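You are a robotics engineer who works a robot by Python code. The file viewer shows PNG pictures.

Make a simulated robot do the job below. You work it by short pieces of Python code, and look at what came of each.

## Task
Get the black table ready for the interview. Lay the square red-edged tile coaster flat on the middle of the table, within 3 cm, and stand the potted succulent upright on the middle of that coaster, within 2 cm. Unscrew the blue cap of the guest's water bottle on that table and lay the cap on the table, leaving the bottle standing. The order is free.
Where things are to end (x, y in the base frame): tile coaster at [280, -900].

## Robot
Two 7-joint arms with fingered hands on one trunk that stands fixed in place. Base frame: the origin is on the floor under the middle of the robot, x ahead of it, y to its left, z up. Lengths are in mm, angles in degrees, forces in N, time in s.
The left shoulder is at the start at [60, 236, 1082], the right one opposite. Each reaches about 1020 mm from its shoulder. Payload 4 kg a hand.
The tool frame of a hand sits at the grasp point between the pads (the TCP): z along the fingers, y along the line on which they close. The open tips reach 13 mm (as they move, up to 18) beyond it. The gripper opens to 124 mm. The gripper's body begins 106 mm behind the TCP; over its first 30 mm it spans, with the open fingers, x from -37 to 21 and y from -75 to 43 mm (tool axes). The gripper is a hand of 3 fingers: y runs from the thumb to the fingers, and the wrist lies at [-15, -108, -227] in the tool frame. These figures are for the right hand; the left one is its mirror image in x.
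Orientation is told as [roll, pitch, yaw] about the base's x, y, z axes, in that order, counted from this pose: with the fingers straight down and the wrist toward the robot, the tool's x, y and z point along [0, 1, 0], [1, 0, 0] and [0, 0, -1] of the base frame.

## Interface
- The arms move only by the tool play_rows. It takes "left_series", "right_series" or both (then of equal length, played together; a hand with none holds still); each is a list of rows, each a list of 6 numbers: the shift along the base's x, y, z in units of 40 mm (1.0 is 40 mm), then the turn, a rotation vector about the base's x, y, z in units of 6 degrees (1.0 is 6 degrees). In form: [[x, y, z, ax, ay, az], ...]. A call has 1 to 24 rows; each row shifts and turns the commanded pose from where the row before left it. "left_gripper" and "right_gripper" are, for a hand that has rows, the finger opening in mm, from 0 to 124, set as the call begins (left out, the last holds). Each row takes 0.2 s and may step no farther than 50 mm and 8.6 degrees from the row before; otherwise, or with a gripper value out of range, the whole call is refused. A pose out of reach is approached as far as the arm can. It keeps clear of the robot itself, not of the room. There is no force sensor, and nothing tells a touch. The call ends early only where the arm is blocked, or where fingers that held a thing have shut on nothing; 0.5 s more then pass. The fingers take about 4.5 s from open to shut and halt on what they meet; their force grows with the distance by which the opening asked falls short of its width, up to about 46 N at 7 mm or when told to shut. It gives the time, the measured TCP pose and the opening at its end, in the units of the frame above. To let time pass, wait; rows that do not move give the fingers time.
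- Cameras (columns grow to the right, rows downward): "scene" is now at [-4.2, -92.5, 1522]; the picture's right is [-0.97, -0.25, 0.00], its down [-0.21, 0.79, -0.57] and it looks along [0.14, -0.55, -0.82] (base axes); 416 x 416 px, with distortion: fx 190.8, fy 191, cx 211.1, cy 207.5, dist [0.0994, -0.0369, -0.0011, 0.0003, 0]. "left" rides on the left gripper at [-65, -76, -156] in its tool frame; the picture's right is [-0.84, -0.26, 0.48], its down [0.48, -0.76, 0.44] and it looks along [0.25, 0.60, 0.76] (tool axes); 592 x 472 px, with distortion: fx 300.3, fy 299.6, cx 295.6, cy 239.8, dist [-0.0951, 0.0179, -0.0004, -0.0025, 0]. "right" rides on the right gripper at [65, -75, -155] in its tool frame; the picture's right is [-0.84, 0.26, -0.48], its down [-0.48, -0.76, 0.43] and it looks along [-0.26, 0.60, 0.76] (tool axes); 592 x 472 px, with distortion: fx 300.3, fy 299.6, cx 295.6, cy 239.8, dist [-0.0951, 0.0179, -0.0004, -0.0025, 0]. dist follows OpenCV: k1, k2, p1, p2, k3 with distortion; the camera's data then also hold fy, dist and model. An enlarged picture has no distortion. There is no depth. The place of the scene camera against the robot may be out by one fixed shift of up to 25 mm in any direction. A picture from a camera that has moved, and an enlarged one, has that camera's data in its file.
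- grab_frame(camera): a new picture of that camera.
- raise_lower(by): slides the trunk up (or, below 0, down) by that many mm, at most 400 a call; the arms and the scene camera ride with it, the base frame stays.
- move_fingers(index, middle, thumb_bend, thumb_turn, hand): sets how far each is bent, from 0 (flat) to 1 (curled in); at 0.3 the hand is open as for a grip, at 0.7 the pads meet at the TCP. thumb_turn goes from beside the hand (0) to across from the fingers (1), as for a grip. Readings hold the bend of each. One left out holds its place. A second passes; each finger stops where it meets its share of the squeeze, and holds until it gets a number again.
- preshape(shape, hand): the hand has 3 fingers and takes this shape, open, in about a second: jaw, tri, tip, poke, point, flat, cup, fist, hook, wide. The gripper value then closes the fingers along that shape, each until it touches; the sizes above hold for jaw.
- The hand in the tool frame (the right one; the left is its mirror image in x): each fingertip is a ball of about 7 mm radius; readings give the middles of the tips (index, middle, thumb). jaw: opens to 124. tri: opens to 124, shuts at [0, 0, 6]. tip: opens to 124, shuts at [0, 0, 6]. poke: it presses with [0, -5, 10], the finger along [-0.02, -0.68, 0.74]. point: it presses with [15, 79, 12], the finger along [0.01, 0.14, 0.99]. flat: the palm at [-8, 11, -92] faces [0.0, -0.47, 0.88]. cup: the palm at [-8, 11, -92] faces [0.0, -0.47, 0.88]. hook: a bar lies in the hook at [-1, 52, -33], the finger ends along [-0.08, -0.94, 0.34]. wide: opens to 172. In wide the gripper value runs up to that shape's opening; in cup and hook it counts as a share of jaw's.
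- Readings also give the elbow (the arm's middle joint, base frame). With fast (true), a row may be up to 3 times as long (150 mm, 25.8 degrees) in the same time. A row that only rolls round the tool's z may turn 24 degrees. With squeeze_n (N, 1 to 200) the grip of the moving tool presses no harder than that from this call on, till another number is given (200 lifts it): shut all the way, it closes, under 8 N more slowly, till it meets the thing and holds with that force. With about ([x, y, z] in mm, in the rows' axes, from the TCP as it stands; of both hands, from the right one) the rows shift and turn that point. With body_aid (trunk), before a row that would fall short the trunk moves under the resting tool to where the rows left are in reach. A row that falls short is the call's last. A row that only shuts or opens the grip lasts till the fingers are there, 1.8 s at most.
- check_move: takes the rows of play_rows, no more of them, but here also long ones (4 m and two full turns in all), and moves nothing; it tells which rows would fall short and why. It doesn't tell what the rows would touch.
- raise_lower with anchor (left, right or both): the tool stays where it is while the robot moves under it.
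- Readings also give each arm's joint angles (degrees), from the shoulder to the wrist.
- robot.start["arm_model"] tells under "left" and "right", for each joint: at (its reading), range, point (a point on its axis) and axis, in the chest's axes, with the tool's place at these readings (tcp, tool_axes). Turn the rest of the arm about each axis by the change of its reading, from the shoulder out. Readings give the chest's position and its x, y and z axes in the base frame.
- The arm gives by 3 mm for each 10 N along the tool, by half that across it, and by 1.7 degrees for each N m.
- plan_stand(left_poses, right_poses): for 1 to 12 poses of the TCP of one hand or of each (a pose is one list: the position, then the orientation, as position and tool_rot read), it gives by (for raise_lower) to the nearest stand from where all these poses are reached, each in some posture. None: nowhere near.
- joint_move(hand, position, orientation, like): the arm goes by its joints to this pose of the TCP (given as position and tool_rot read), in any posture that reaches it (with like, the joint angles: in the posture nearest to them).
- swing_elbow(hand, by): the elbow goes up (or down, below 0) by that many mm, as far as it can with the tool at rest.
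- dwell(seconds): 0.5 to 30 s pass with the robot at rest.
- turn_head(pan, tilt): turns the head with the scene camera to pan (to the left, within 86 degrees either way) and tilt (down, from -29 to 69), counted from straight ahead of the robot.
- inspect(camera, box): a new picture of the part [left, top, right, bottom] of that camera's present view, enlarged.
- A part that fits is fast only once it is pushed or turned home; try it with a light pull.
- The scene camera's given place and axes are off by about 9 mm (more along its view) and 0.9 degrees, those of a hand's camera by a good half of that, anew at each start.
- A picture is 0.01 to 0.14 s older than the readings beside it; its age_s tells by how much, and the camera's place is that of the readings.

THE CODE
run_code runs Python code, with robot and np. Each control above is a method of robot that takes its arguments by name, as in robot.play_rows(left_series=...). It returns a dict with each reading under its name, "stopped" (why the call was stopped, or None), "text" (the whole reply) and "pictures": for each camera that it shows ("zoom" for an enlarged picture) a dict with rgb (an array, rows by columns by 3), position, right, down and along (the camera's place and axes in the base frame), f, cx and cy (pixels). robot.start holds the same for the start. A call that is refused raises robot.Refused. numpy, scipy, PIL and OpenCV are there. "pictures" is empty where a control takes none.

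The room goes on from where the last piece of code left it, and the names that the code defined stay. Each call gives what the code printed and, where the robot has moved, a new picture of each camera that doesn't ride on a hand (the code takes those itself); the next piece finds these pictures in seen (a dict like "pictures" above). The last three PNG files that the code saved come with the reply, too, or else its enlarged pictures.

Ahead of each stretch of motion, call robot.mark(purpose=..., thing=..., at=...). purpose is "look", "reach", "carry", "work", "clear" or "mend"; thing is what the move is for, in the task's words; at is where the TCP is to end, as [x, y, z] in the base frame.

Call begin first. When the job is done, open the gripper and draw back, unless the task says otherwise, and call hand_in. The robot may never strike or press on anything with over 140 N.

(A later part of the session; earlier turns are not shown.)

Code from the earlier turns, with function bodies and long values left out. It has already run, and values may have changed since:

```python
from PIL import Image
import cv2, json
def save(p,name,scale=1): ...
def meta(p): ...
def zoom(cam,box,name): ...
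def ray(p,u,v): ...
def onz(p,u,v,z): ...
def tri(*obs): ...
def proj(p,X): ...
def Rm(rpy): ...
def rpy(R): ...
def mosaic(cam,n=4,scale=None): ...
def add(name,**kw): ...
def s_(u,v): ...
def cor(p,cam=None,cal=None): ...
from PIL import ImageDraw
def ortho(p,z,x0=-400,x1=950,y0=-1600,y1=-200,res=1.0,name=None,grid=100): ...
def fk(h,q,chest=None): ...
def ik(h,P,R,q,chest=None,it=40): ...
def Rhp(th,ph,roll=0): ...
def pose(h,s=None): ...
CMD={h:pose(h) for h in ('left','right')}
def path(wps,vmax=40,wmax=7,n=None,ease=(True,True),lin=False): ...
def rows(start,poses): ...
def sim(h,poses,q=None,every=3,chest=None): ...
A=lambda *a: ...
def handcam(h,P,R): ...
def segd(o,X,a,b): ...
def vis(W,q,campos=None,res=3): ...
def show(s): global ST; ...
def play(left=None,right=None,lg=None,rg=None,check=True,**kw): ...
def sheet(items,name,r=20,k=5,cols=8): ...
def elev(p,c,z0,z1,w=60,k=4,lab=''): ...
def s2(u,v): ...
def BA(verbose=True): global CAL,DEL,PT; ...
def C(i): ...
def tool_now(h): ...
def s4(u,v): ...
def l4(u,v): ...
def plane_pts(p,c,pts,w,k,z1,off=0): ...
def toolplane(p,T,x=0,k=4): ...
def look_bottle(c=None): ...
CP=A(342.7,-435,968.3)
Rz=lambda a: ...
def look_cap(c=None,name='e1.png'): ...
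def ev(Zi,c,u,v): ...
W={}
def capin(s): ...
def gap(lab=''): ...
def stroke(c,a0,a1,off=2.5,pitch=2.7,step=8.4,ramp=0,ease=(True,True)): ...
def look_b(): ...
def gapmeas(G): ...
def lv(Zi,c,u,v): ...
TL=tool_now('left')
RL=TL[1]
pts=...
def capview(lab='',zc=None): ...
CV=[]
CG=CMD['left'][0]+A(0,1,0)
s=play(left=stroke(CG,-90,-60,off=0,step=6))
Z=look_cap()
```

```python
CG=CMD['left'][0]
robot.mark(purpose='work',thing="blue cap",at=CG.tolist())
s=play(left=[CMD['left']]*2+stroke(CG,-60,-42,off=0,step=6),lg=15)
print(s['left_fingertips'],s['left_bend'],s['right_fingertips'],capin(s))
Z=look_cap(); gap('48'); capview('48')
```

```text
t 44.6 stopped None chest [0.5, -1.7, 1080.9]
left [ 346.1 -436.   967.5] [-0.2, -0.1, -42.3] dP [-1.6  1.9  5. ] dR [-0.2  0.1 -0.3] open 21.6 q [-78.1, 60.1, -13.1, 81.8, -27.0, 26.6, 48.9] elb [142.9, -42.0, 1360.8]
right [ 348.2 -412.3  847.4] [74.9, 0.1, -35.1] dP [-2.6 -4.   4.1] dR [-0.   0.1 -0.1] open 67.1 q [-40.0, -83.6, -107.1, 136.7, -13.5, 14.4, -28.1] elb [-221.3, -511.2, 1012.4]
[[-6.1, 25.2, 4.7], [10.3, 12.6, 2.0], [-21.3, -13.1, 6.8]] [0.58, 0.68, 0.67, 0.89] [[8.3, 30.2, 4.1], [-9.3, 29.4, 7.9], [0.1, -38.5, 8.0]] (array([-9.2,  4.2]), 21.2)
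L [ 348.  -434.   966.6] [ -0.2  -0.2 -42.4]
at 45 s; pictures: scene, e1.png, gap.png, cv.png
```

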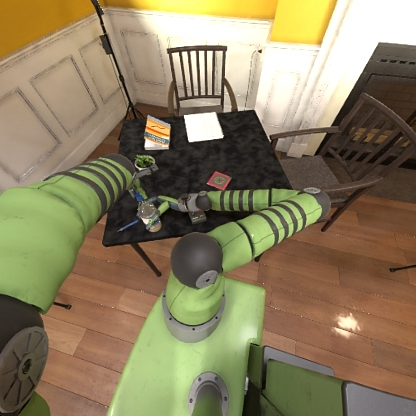

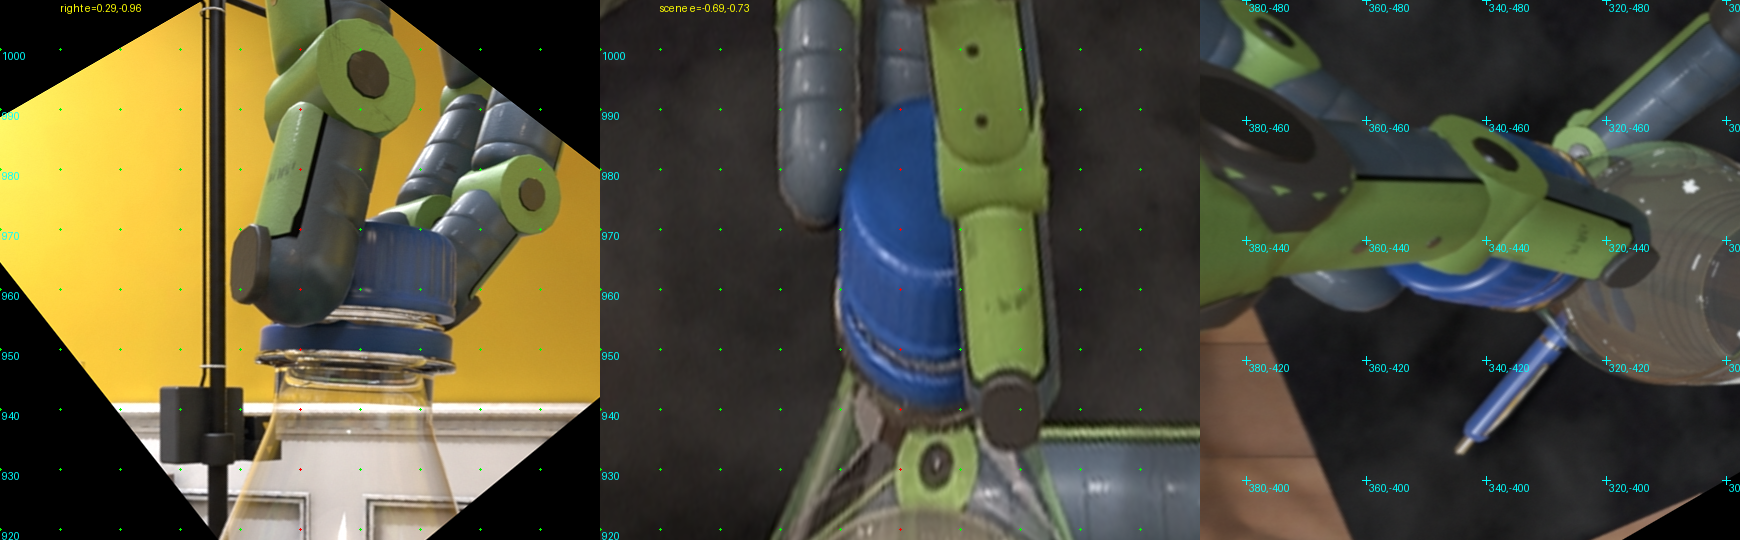

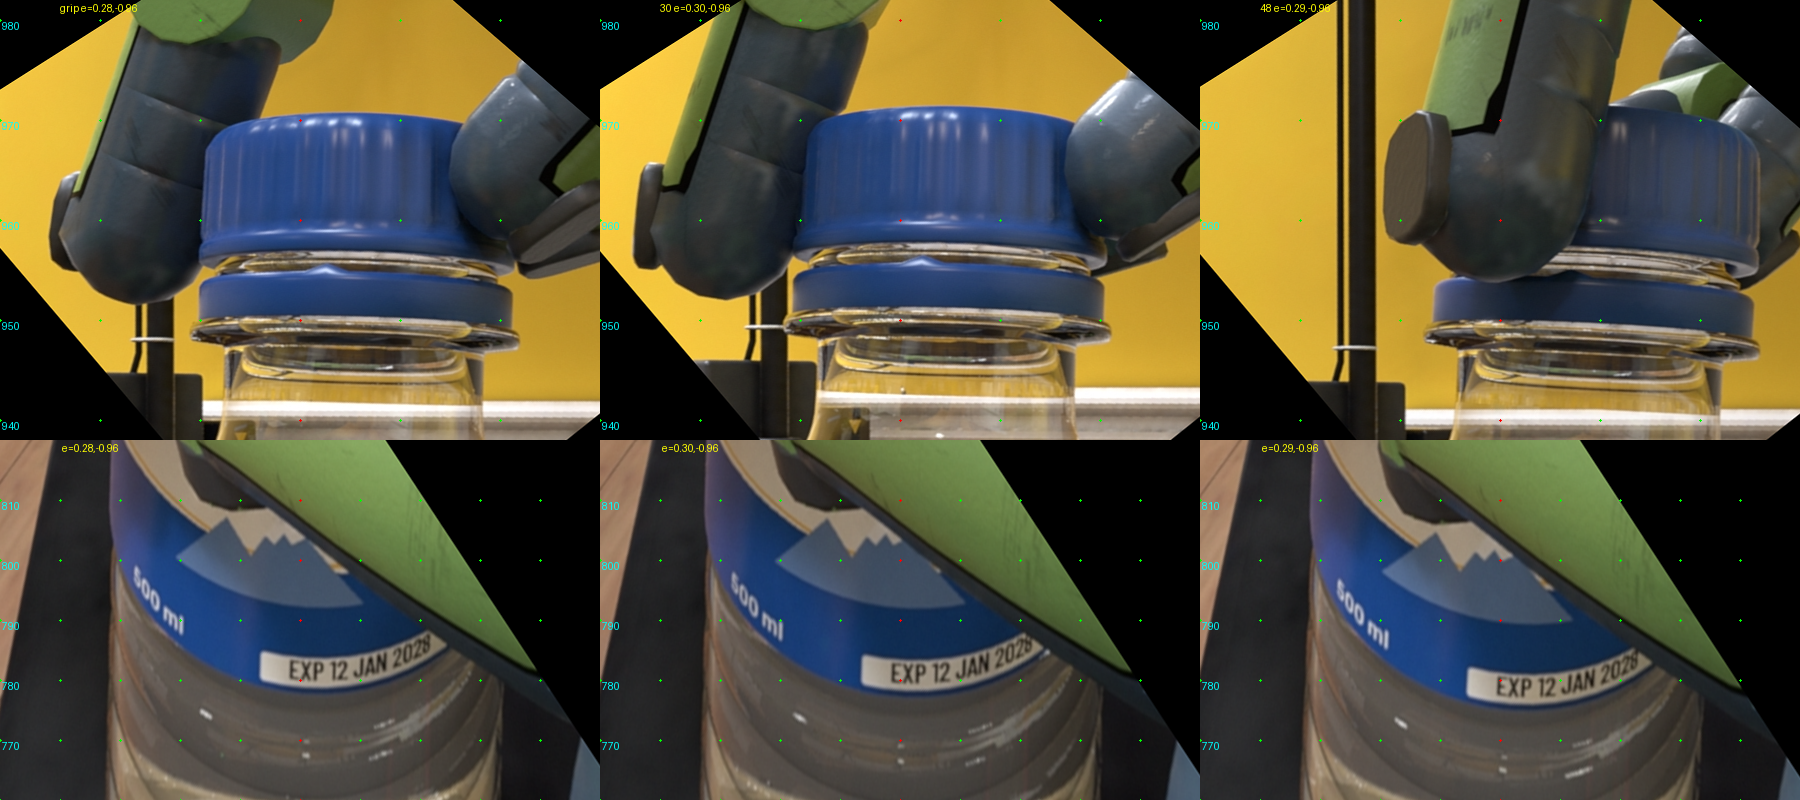

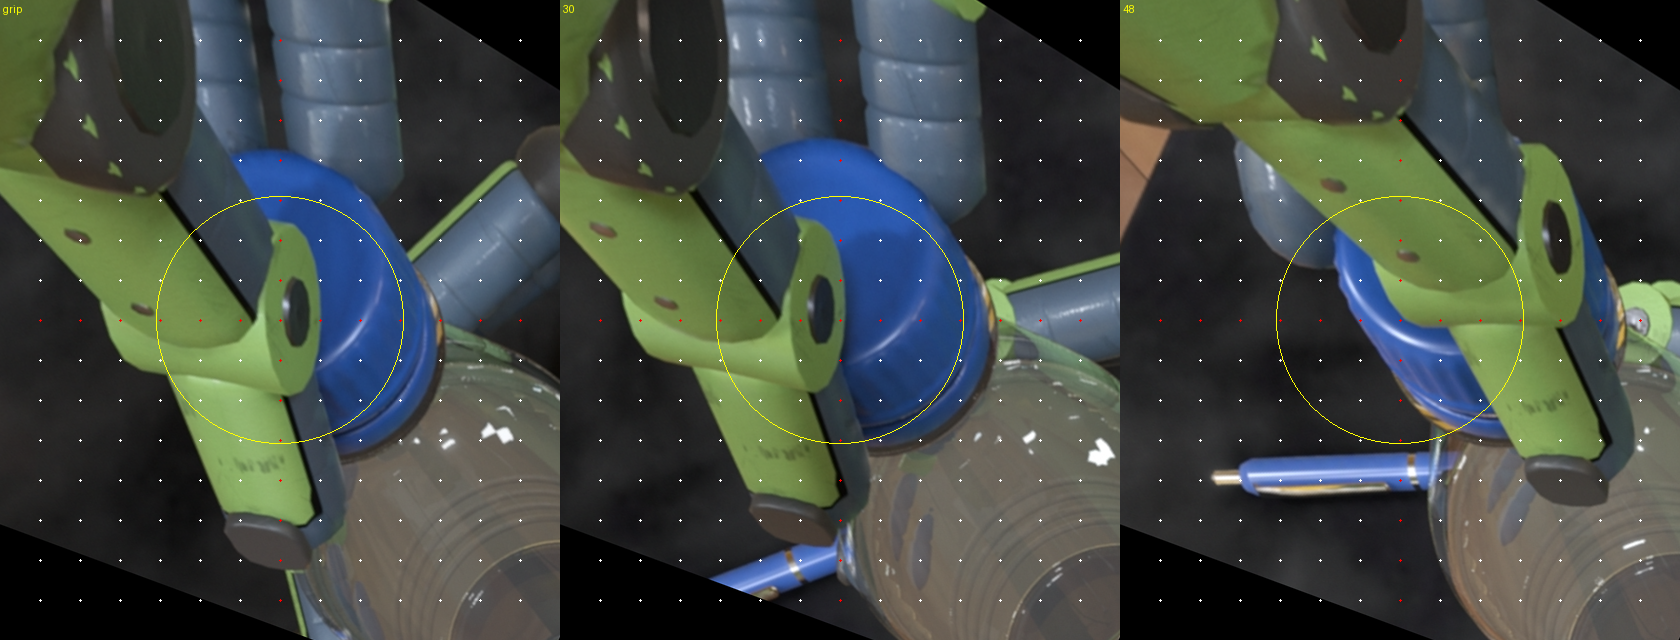

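```python
CC=A(345.5,-435.7,964)
robot.mark(purpose='work',thing="blue cap",at=CC.tolist())
pp=stroke(CC,-42,32,off=0,pitch=4)
p0=CMD['left'][0]
pp=[(p+(p0-CC)*max(0,1-(i+1)/3),R) for i,(p,R) in enumerate(pp)]
s=play(left=pp,lg=20,squeeze_n=14)
print(s['left_fingertips'],s['left_bend'],s['right_fingertips'],capin(s))
Z=look_cap(); gap('122'); capview('122')
```

```text
t 47.3 stopped None chest [0.5, -2.1, 1080.9]
left [ 343.  -436.   968.4] [-0.1, 0.4, 31.8] dP [-2.5 -0.3  3.6] dR [-0.3  0.3 -0.2] open 30.8 q [-86.6, 82.7, -32.0, 43.7, -9.0, 84.8, 102.3] elb [103.0, -130.7, 1234.9]
right [ 348.2 -406.8  846.3] [74.8, -0.1, -34.8] dP [-2.6  1.5  3. ] dR [-0.2  0.   0.2] open 67.1 q [-40.0, -83.8, -107.4, 137.2, -13.9, 13.9, -28.5] elb [-219.3, -511.8, 1014.0]
[[-8.6, 20.2, 4.6], [9.2, 21.2, 5.5], [1.3, -21.2, 8.6]] [0.61, 0.61, 0.59, 1.0] [[8.3, 30.2, 4.1], [-9.3, 29.4, 7.9], [-0.9, -39.2, 8.6]] (array([1.4, 0.7]), 21.9)
L [ 343.5 -434.3  966.5] [-0.2  0.3 31.6]
at 47 s; pictures: scene, e1.png, gap.png, cv.png
```

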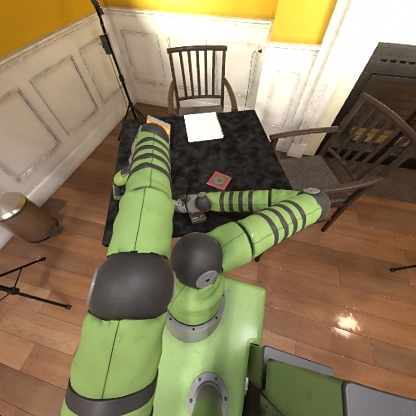

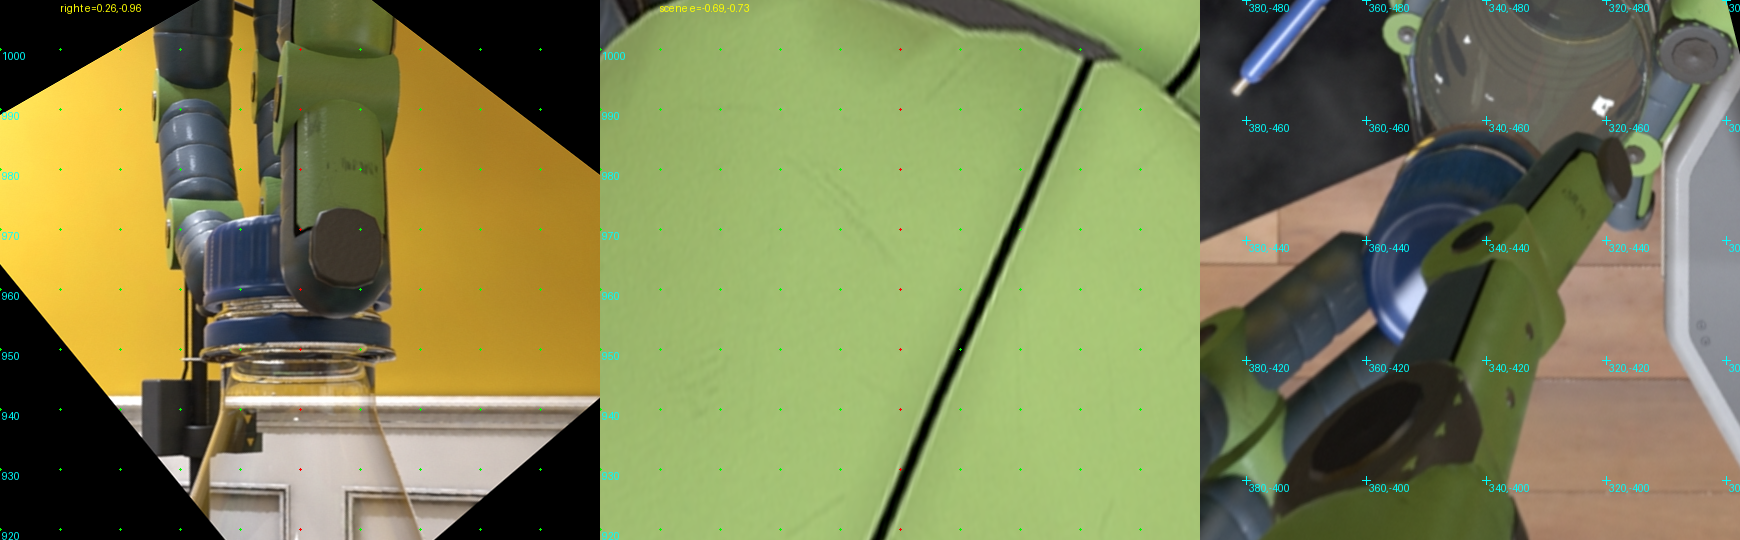

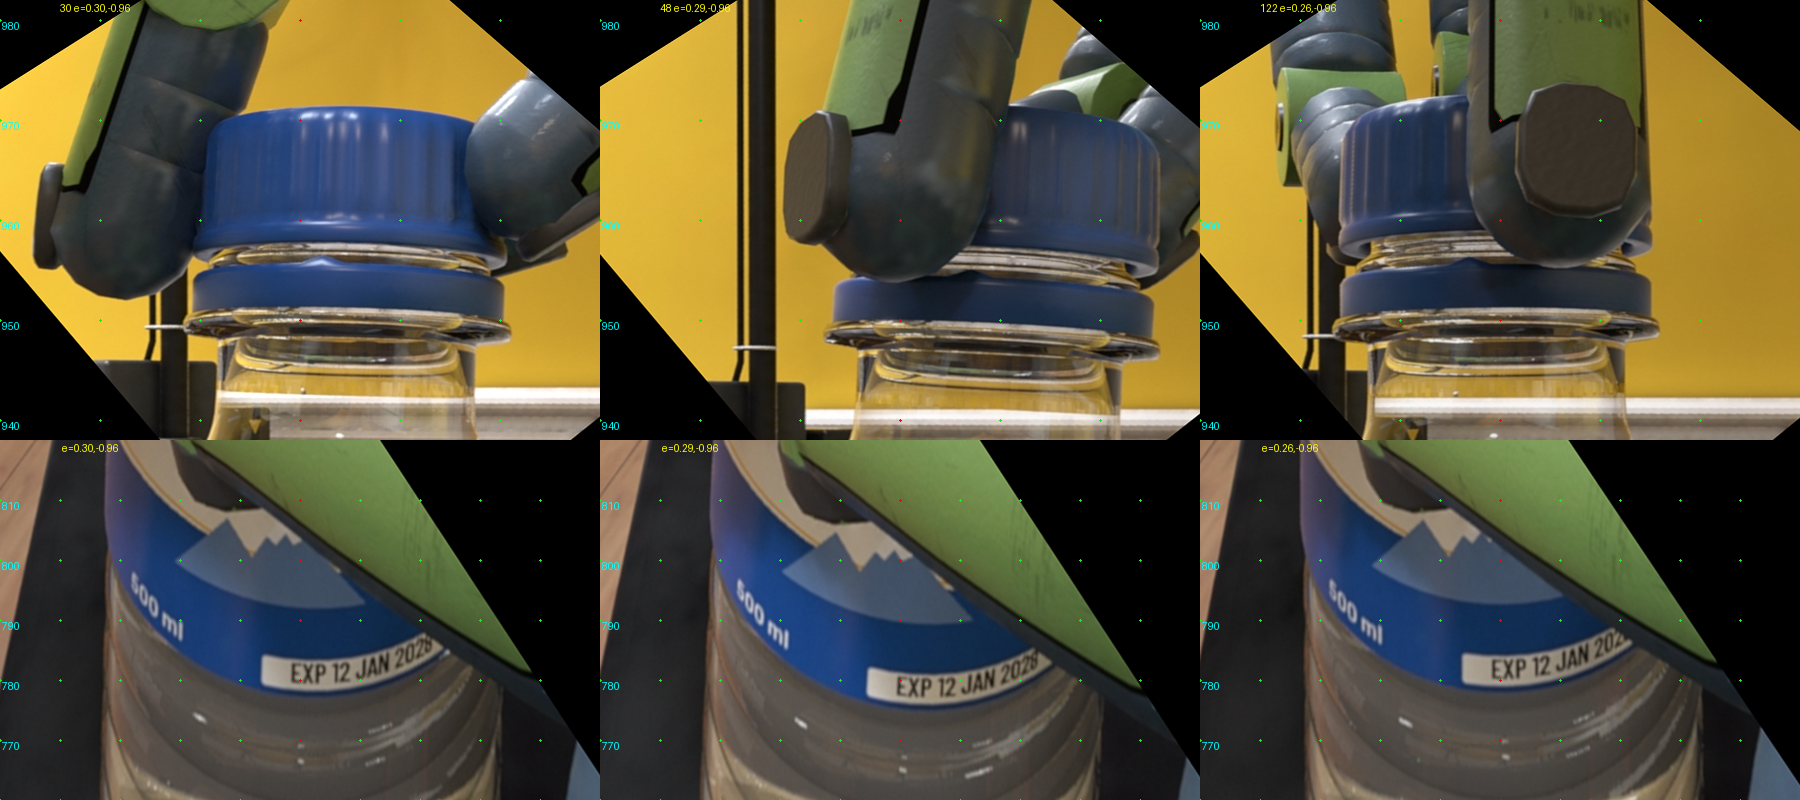

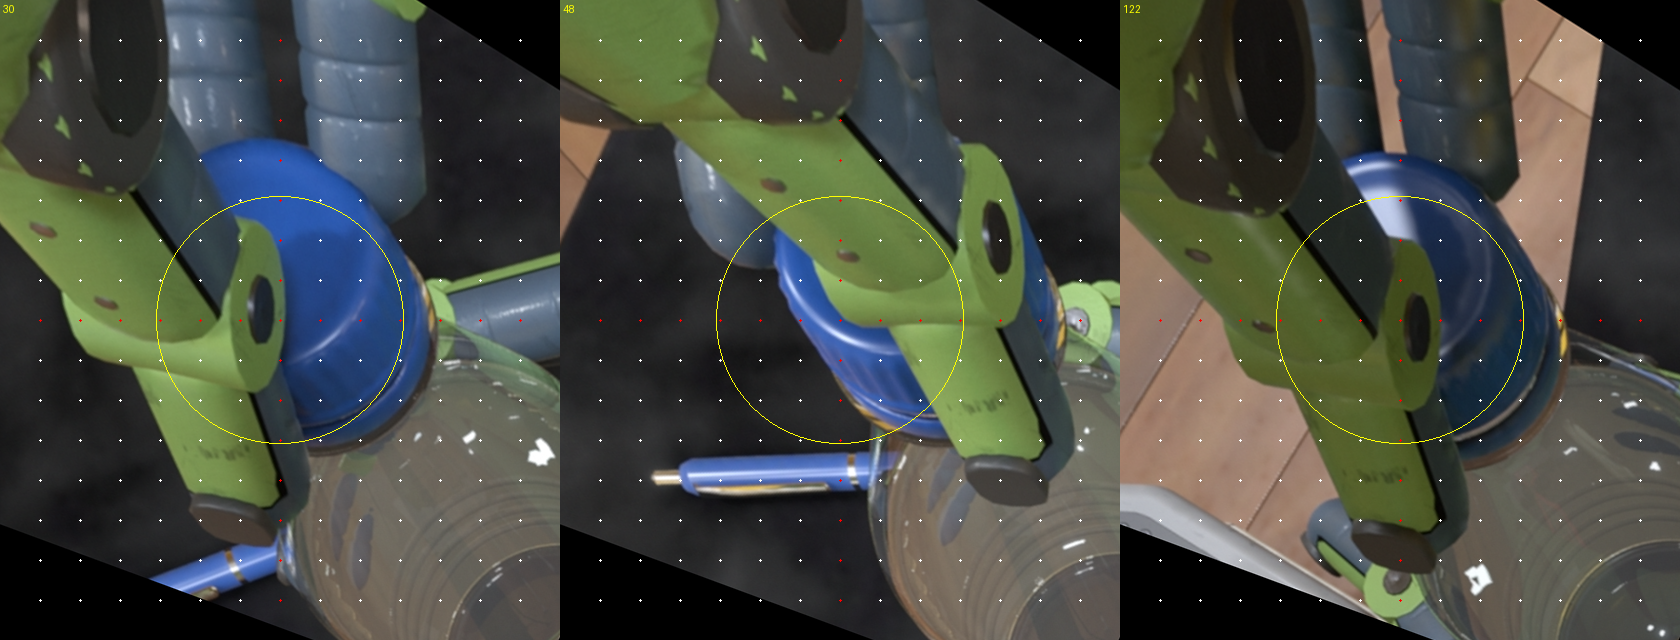

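```python
def back(zc):
    p,R=CMD['left']; a0=rpy(R)[2]
    w=np.array([0,0,.3,.7]+[1]*7+[.7,.35]); an=a0+(-150-a0)*np.cumsum(w)/w.sum()
    tgt=A(345.5,-437.8,zc)
    robot.mark(purpose='reach',thing="blue cap",at=tgt.tolist())
    s=play(left=[(p,Rz(a)) for a in an]+[(tgt,Rz(-150))],lg=44)
    if s is None or s['stopped']: return s
    capview('open')
    s=play(left=[(tgt,Rz(-150))]*4,lg=20,squeeze_n=14)
    print(s['left_fingertips'],s['left_bend'],s['right_fingertips'],capin(s)); return s
s=back(964.8)
Z=look_cap(); gap('regrip'); capview('regrip')
```

```text
t 51.5 stopped None chest [0.5, -2.1, 1082.8]
left [ 344.2 -435.3  966.9] [-0.1, 0.1, -150.1] dP [-1.3  2.5  2.1] dR [ 0.1 -0.  -0.1] open 44.8 q [-42.2, 86.4, 53.3, 42.2, -27.4, 78.5, -76.2] elb [332.3, -37.8, 1182.4]
right [ 349.  -408.4  845.9] [74.9, -0.1, -35.0] dP [-1.8 -0.1  2.6] dR [-0.1 -0.  -0. ] open 67.3 q [-39.9, -83.9, -107.3, 137.0, -13.8, 14.0, -28.5] elb [-220.7, -514.8, 1015.6]
t 53.3 stopped None chest [0.4, -2.1, 1082.8]
left [ 344.4 -435.1  967.4] [-0.2, 0.2, -150.0] dP [-1.1  2.7  2.6] dR [ 0.3 -0.1  0. ] open 30.4 q [-42.2, 86.3, 53.3, 42.1, -27.4, 78.5, -76.1] elb [332.3, -37.8, 1182.4]
right [ 348.7 -411.   846.1] [75.1, -0.2, -35.1] dP [-2.1 -2.7  2.8] dR [-0.  -0.2 -0.1] open 67.3 q [-39.7, -84.2, -107.3, 136.9, -13.8, 14.2, -28.6] elb [-220.2, -510.1, 1012.6]
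[[-7.0, 20.1, 4.3], [9.1, 23.1, 4.2], [-0.5, -21.8, 7.9]] [0.62, 0.6, 0.6, 1.0] [[8.3, 30.2, 4.1], [-9.3, 29.4, 7.9], [0.0, -38.8, 9.5]] (array([5. , 0.5]), 23.0)
L [ 343.1 -436.4  965.5] [  -0.2    0.1 -150.2]
at 53 s; pictures: scene, e1.png, gap.png, cv.png
```

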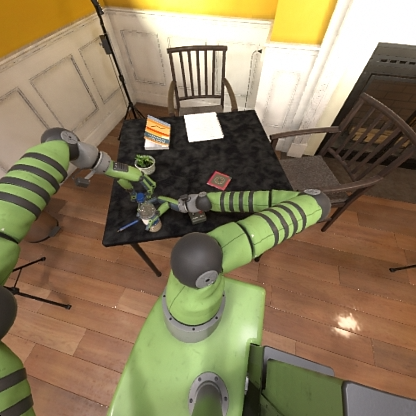

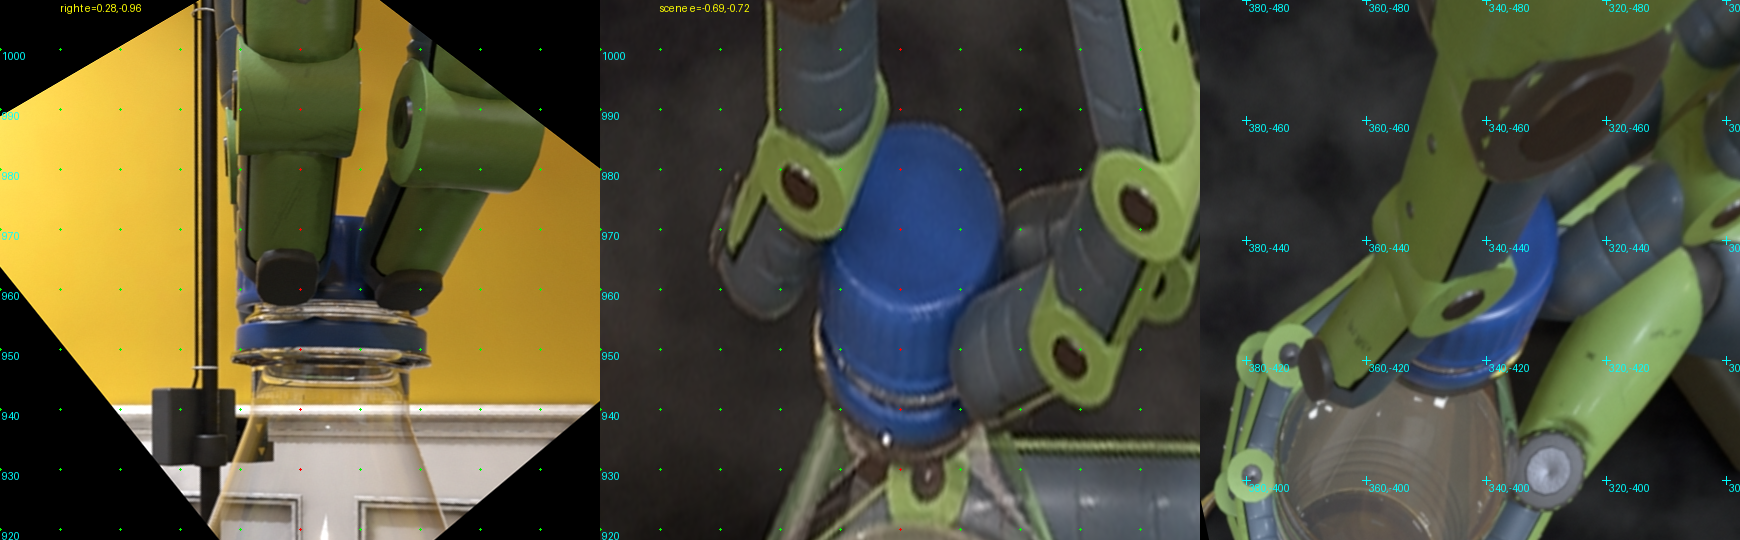

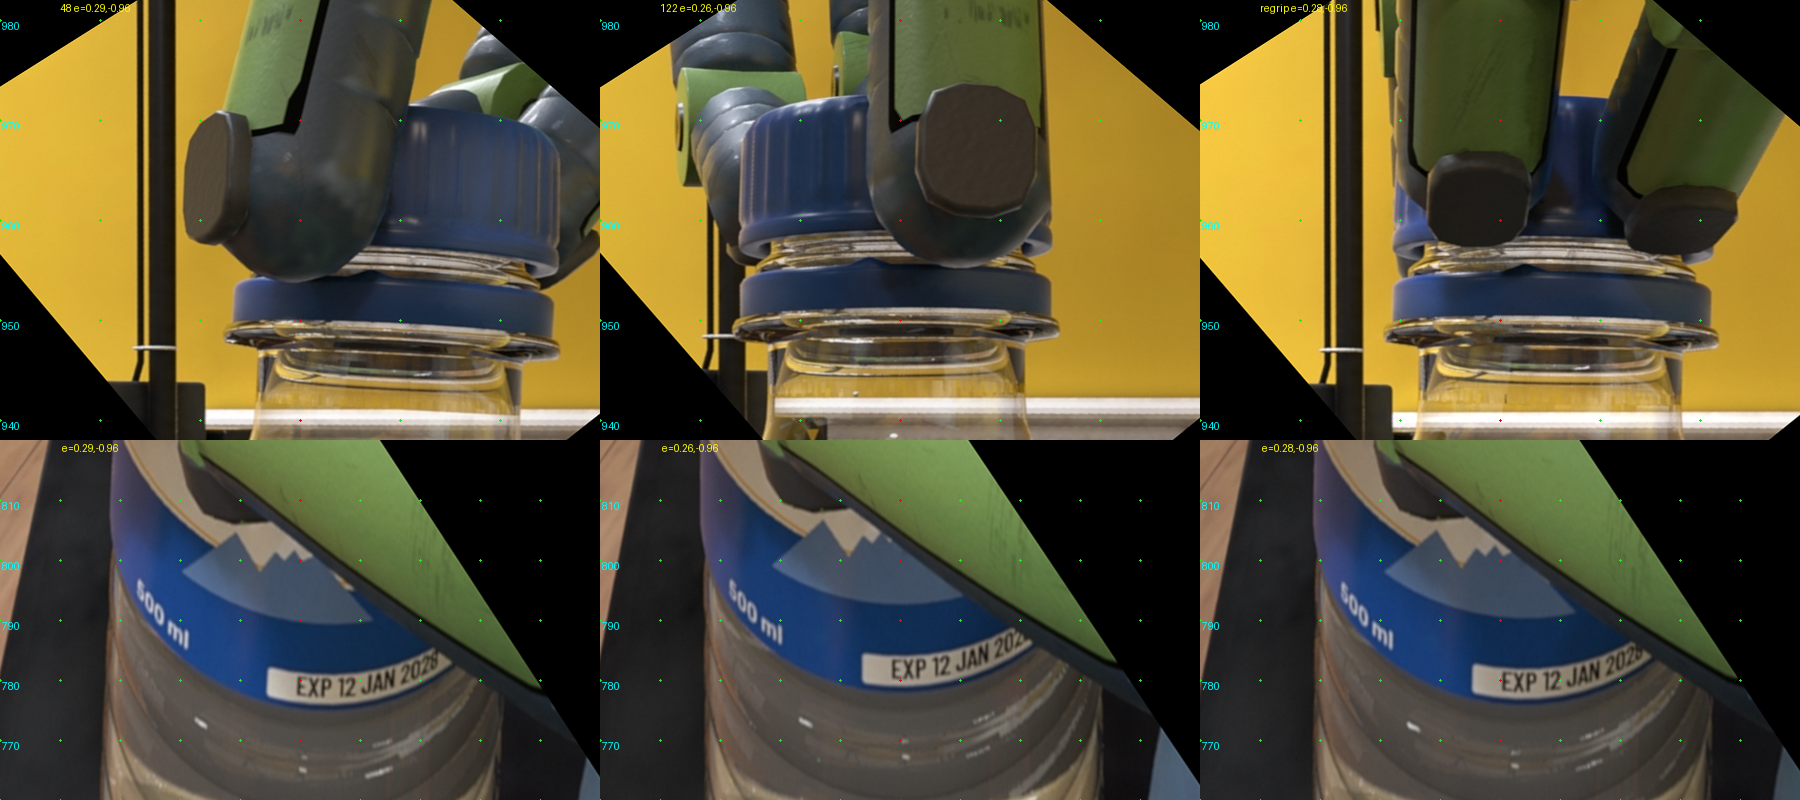

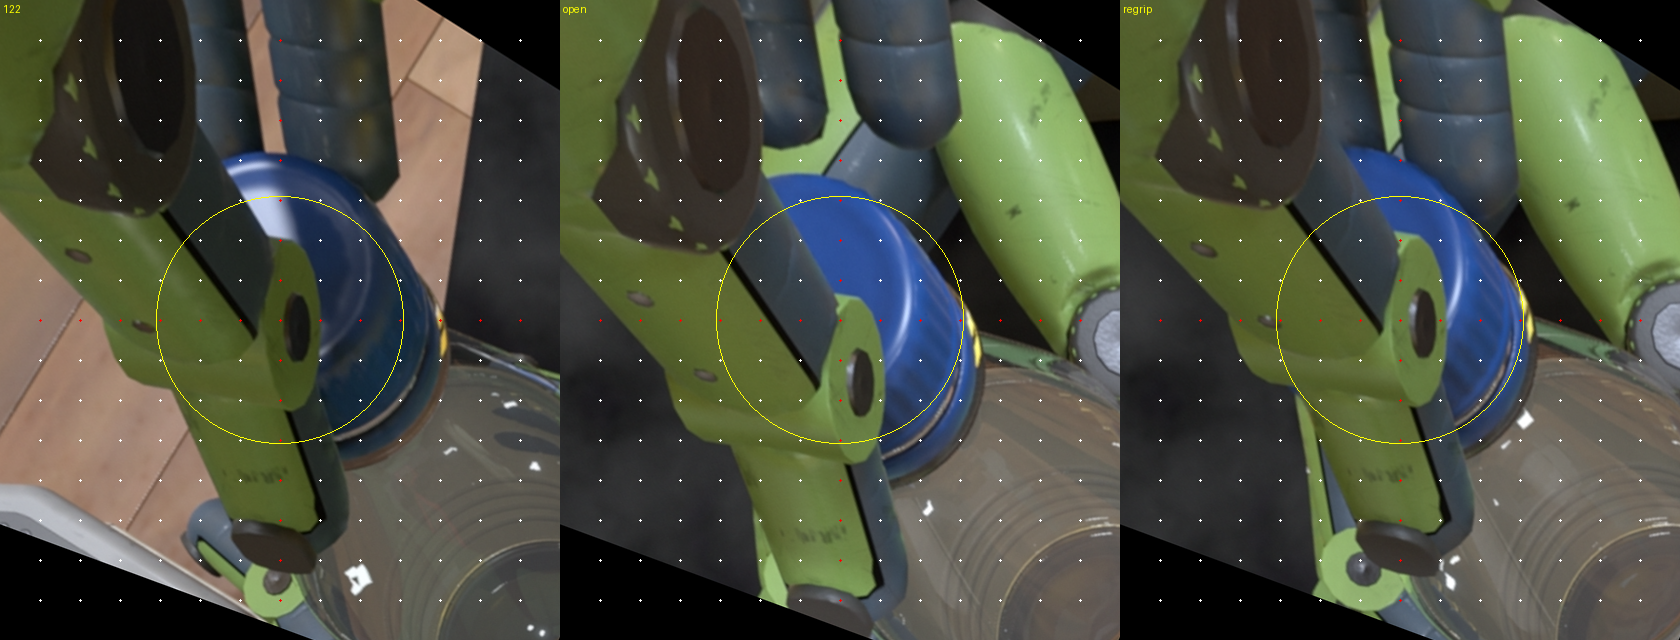

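```python
CC=A(345.7,-436,964.8)
robot.mark(purpose='work',thing="blue cap",at=(CC+A(0,0,4)).tolist())
pp=stroke(CC,-150,34,off=3,pitch=4)
d0=CMD['left'][0]-(CC-Rz(-150)@A(3,0,0))
pp=[(p+d0*max(0,1-(i+1)/3)+A(0,0,2.5*max(0,(i-len(pp)+6)/5)),R) for i,(p,R) in enumerate(pp)]
s=play(left=pp)
print(s['left_fingertips'],s['left_bend'],s['right_fingertips'],capin(s))
Z=look_cap(); gap('306'); capview('306')
```

```text
t 58.5 stopped None chest [0.1, -2.3, 1081.7]
left [ 343.9 -436.8  971. ] [-0.3, 0.0, 34.0] dP [-3.5  1.7  1.7] dR [-0.2 -0.2  0. ] open 28.7 q [-85.7, 84.0, -32.1, 40.2, -8.9, 88.0, 103.9] elb [109.3, -133.4, 1223.8]
right [ 349.6 -405.3  846.1] [74.9, -0.2, -34.9] dP [-1.2  3.   2.8] dR [-0.2 -0.1  0.1] open 67.0 q [-40.0, -83.8, -107.4, 137.3, -13.9, 13.8, -28.5] elb [-221.6, -513.2, 1012.0]
[[-8.2, 19.4, 4.0], [9.1, 23.1, 4.2], [-1.2, -21.0, 8.0]] [0.63, 0.6, 0.61, 1.0] [[8.3, 30.2, 4.1], [-9.3, 29.4, 7.9], [-1.2, -38.6, 8.7]] (array([4.8, 0.8]), 22.7)
L [ 346.2 -435.8  970.4] [-0.4  0.  34. ]
at 58 s; pictures: scene, e1.png, gap.png, cv.png
```

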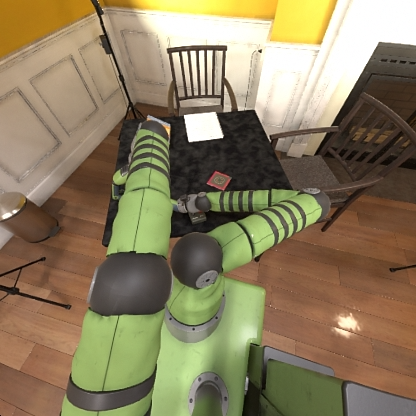

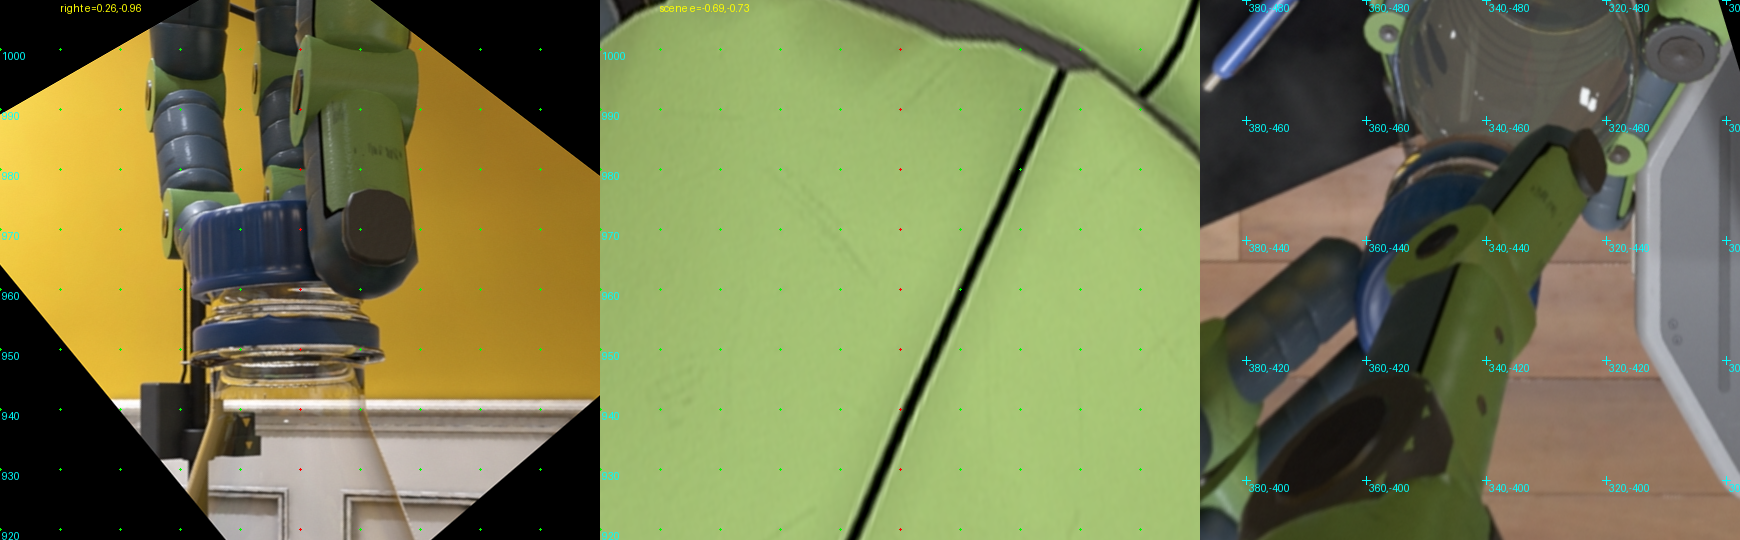

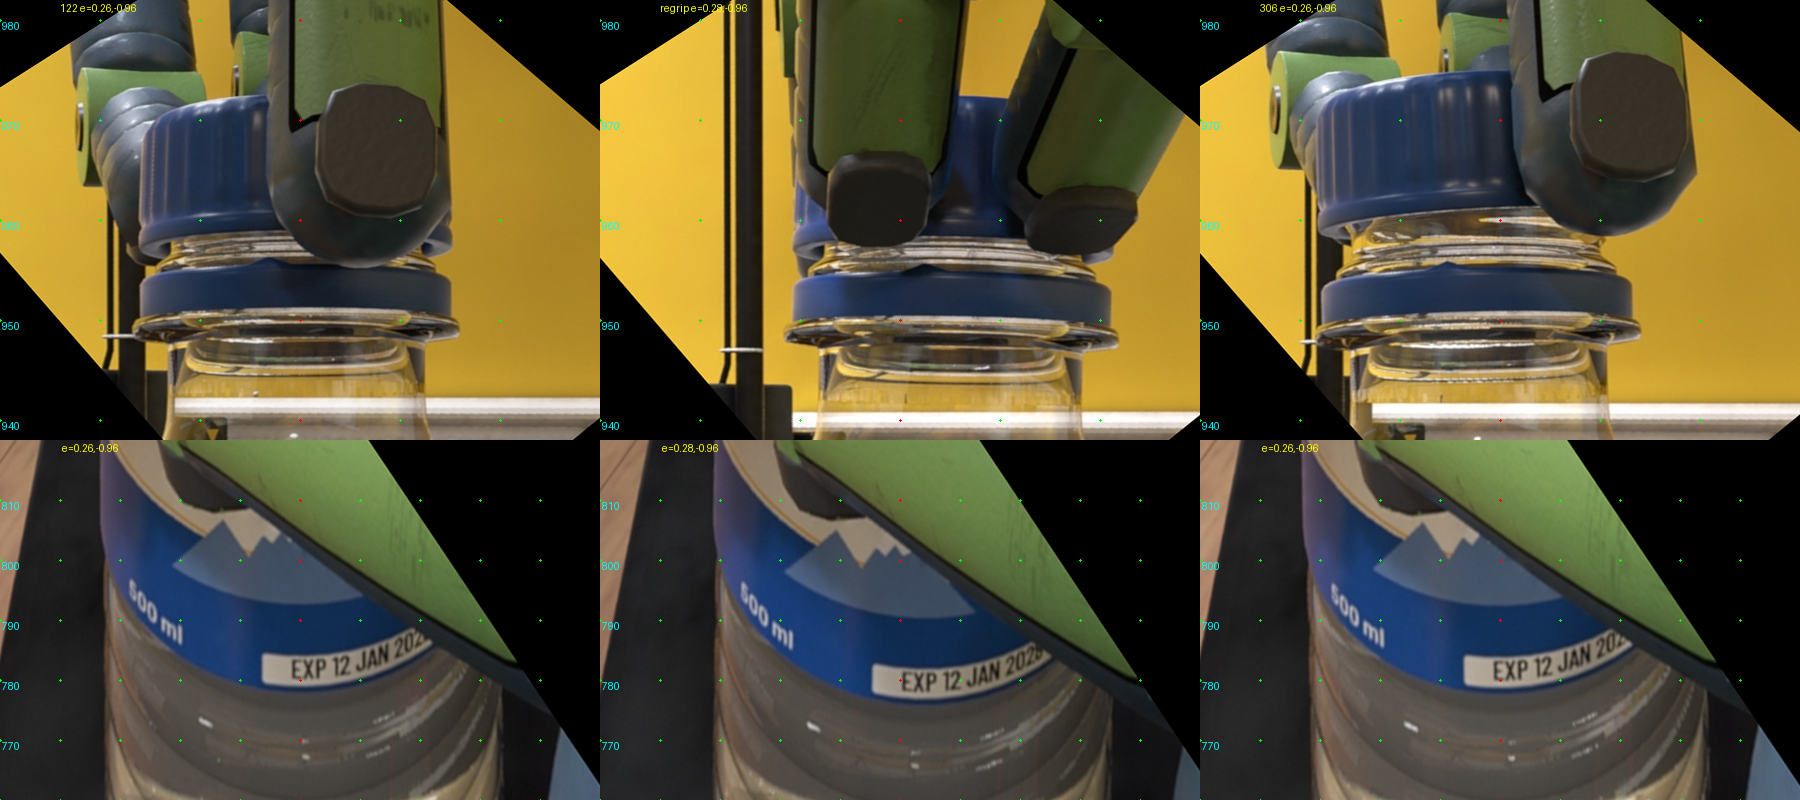

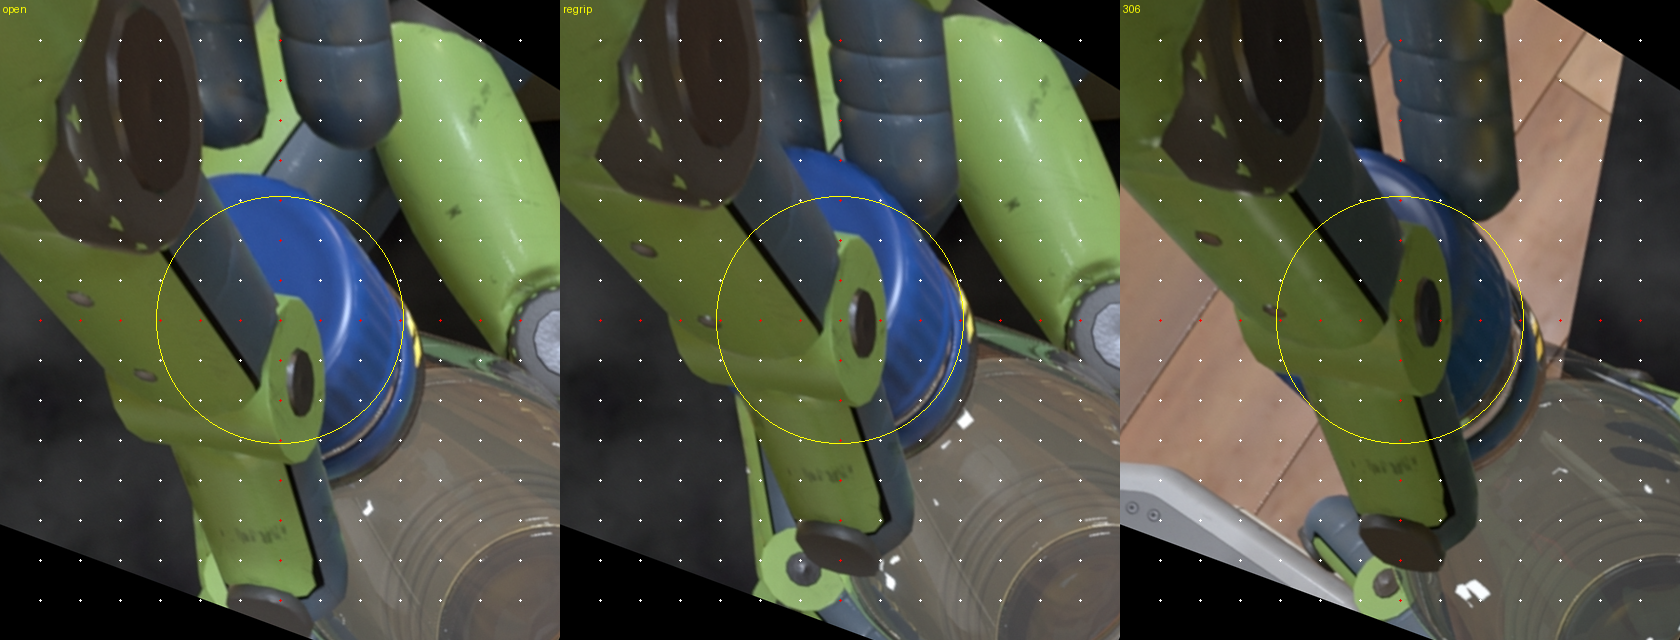

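```python
p,R=CMD['left']
P1=p+R@A(-3,0,0)+A(0,0,2); P2=P1+A(0,0,3)
robot.mark(purpose='carry',thing="blue cap",at=[505,-490,762])
s=play(left=[((p+P1)/2,R),(P1,R),(P2,R)],squeeze_n=11)
print(s['left_fingertips'],s['left_bend'],s['right_fingertips'],capin(s))
gap('lift'); capview('lift')
```

```text
t 59.7 stopped None chest [0.1, -2.4, 1081.7]
left [ 347.5 -438.3  976.1] [-0.2, 0.0, 34.0] dP [-1.6  2.7  1.8] dR [-0.2 -0.1  0. ] open 30.4 q [-84.9, 84.7, -32.1, 37.6, -8.9, 89.6, 103.3] elb [113.7, -134.3, 1221.2]
right [ 349.5 -408.6  846.5] [74.8, 0.0, -35.1] dP [-1.3 -0.3  3.2] dR [-0.2  0.1 -0.1] open 67.0 q [-39.9, -83.7, -107.3, 137.1, -13.8, 14.0, -28.4] elb [-219.5, -512.0, 1017.1]
[[-8.3, 19.7, 4.6], [9.1, 23.1, 4.2], [-0.4, -21.6, 8.1]] [0.62, 0.6, 0.6, 1.0] [[8.3, 30.2, 4.1], [-9.3, 29.4, 7.9], [-1.2, -38.6, 8.7]] (array([4.4, 0.7]), 22.8)
at 60 s; pictures: scene, gap.png, cv.png
```

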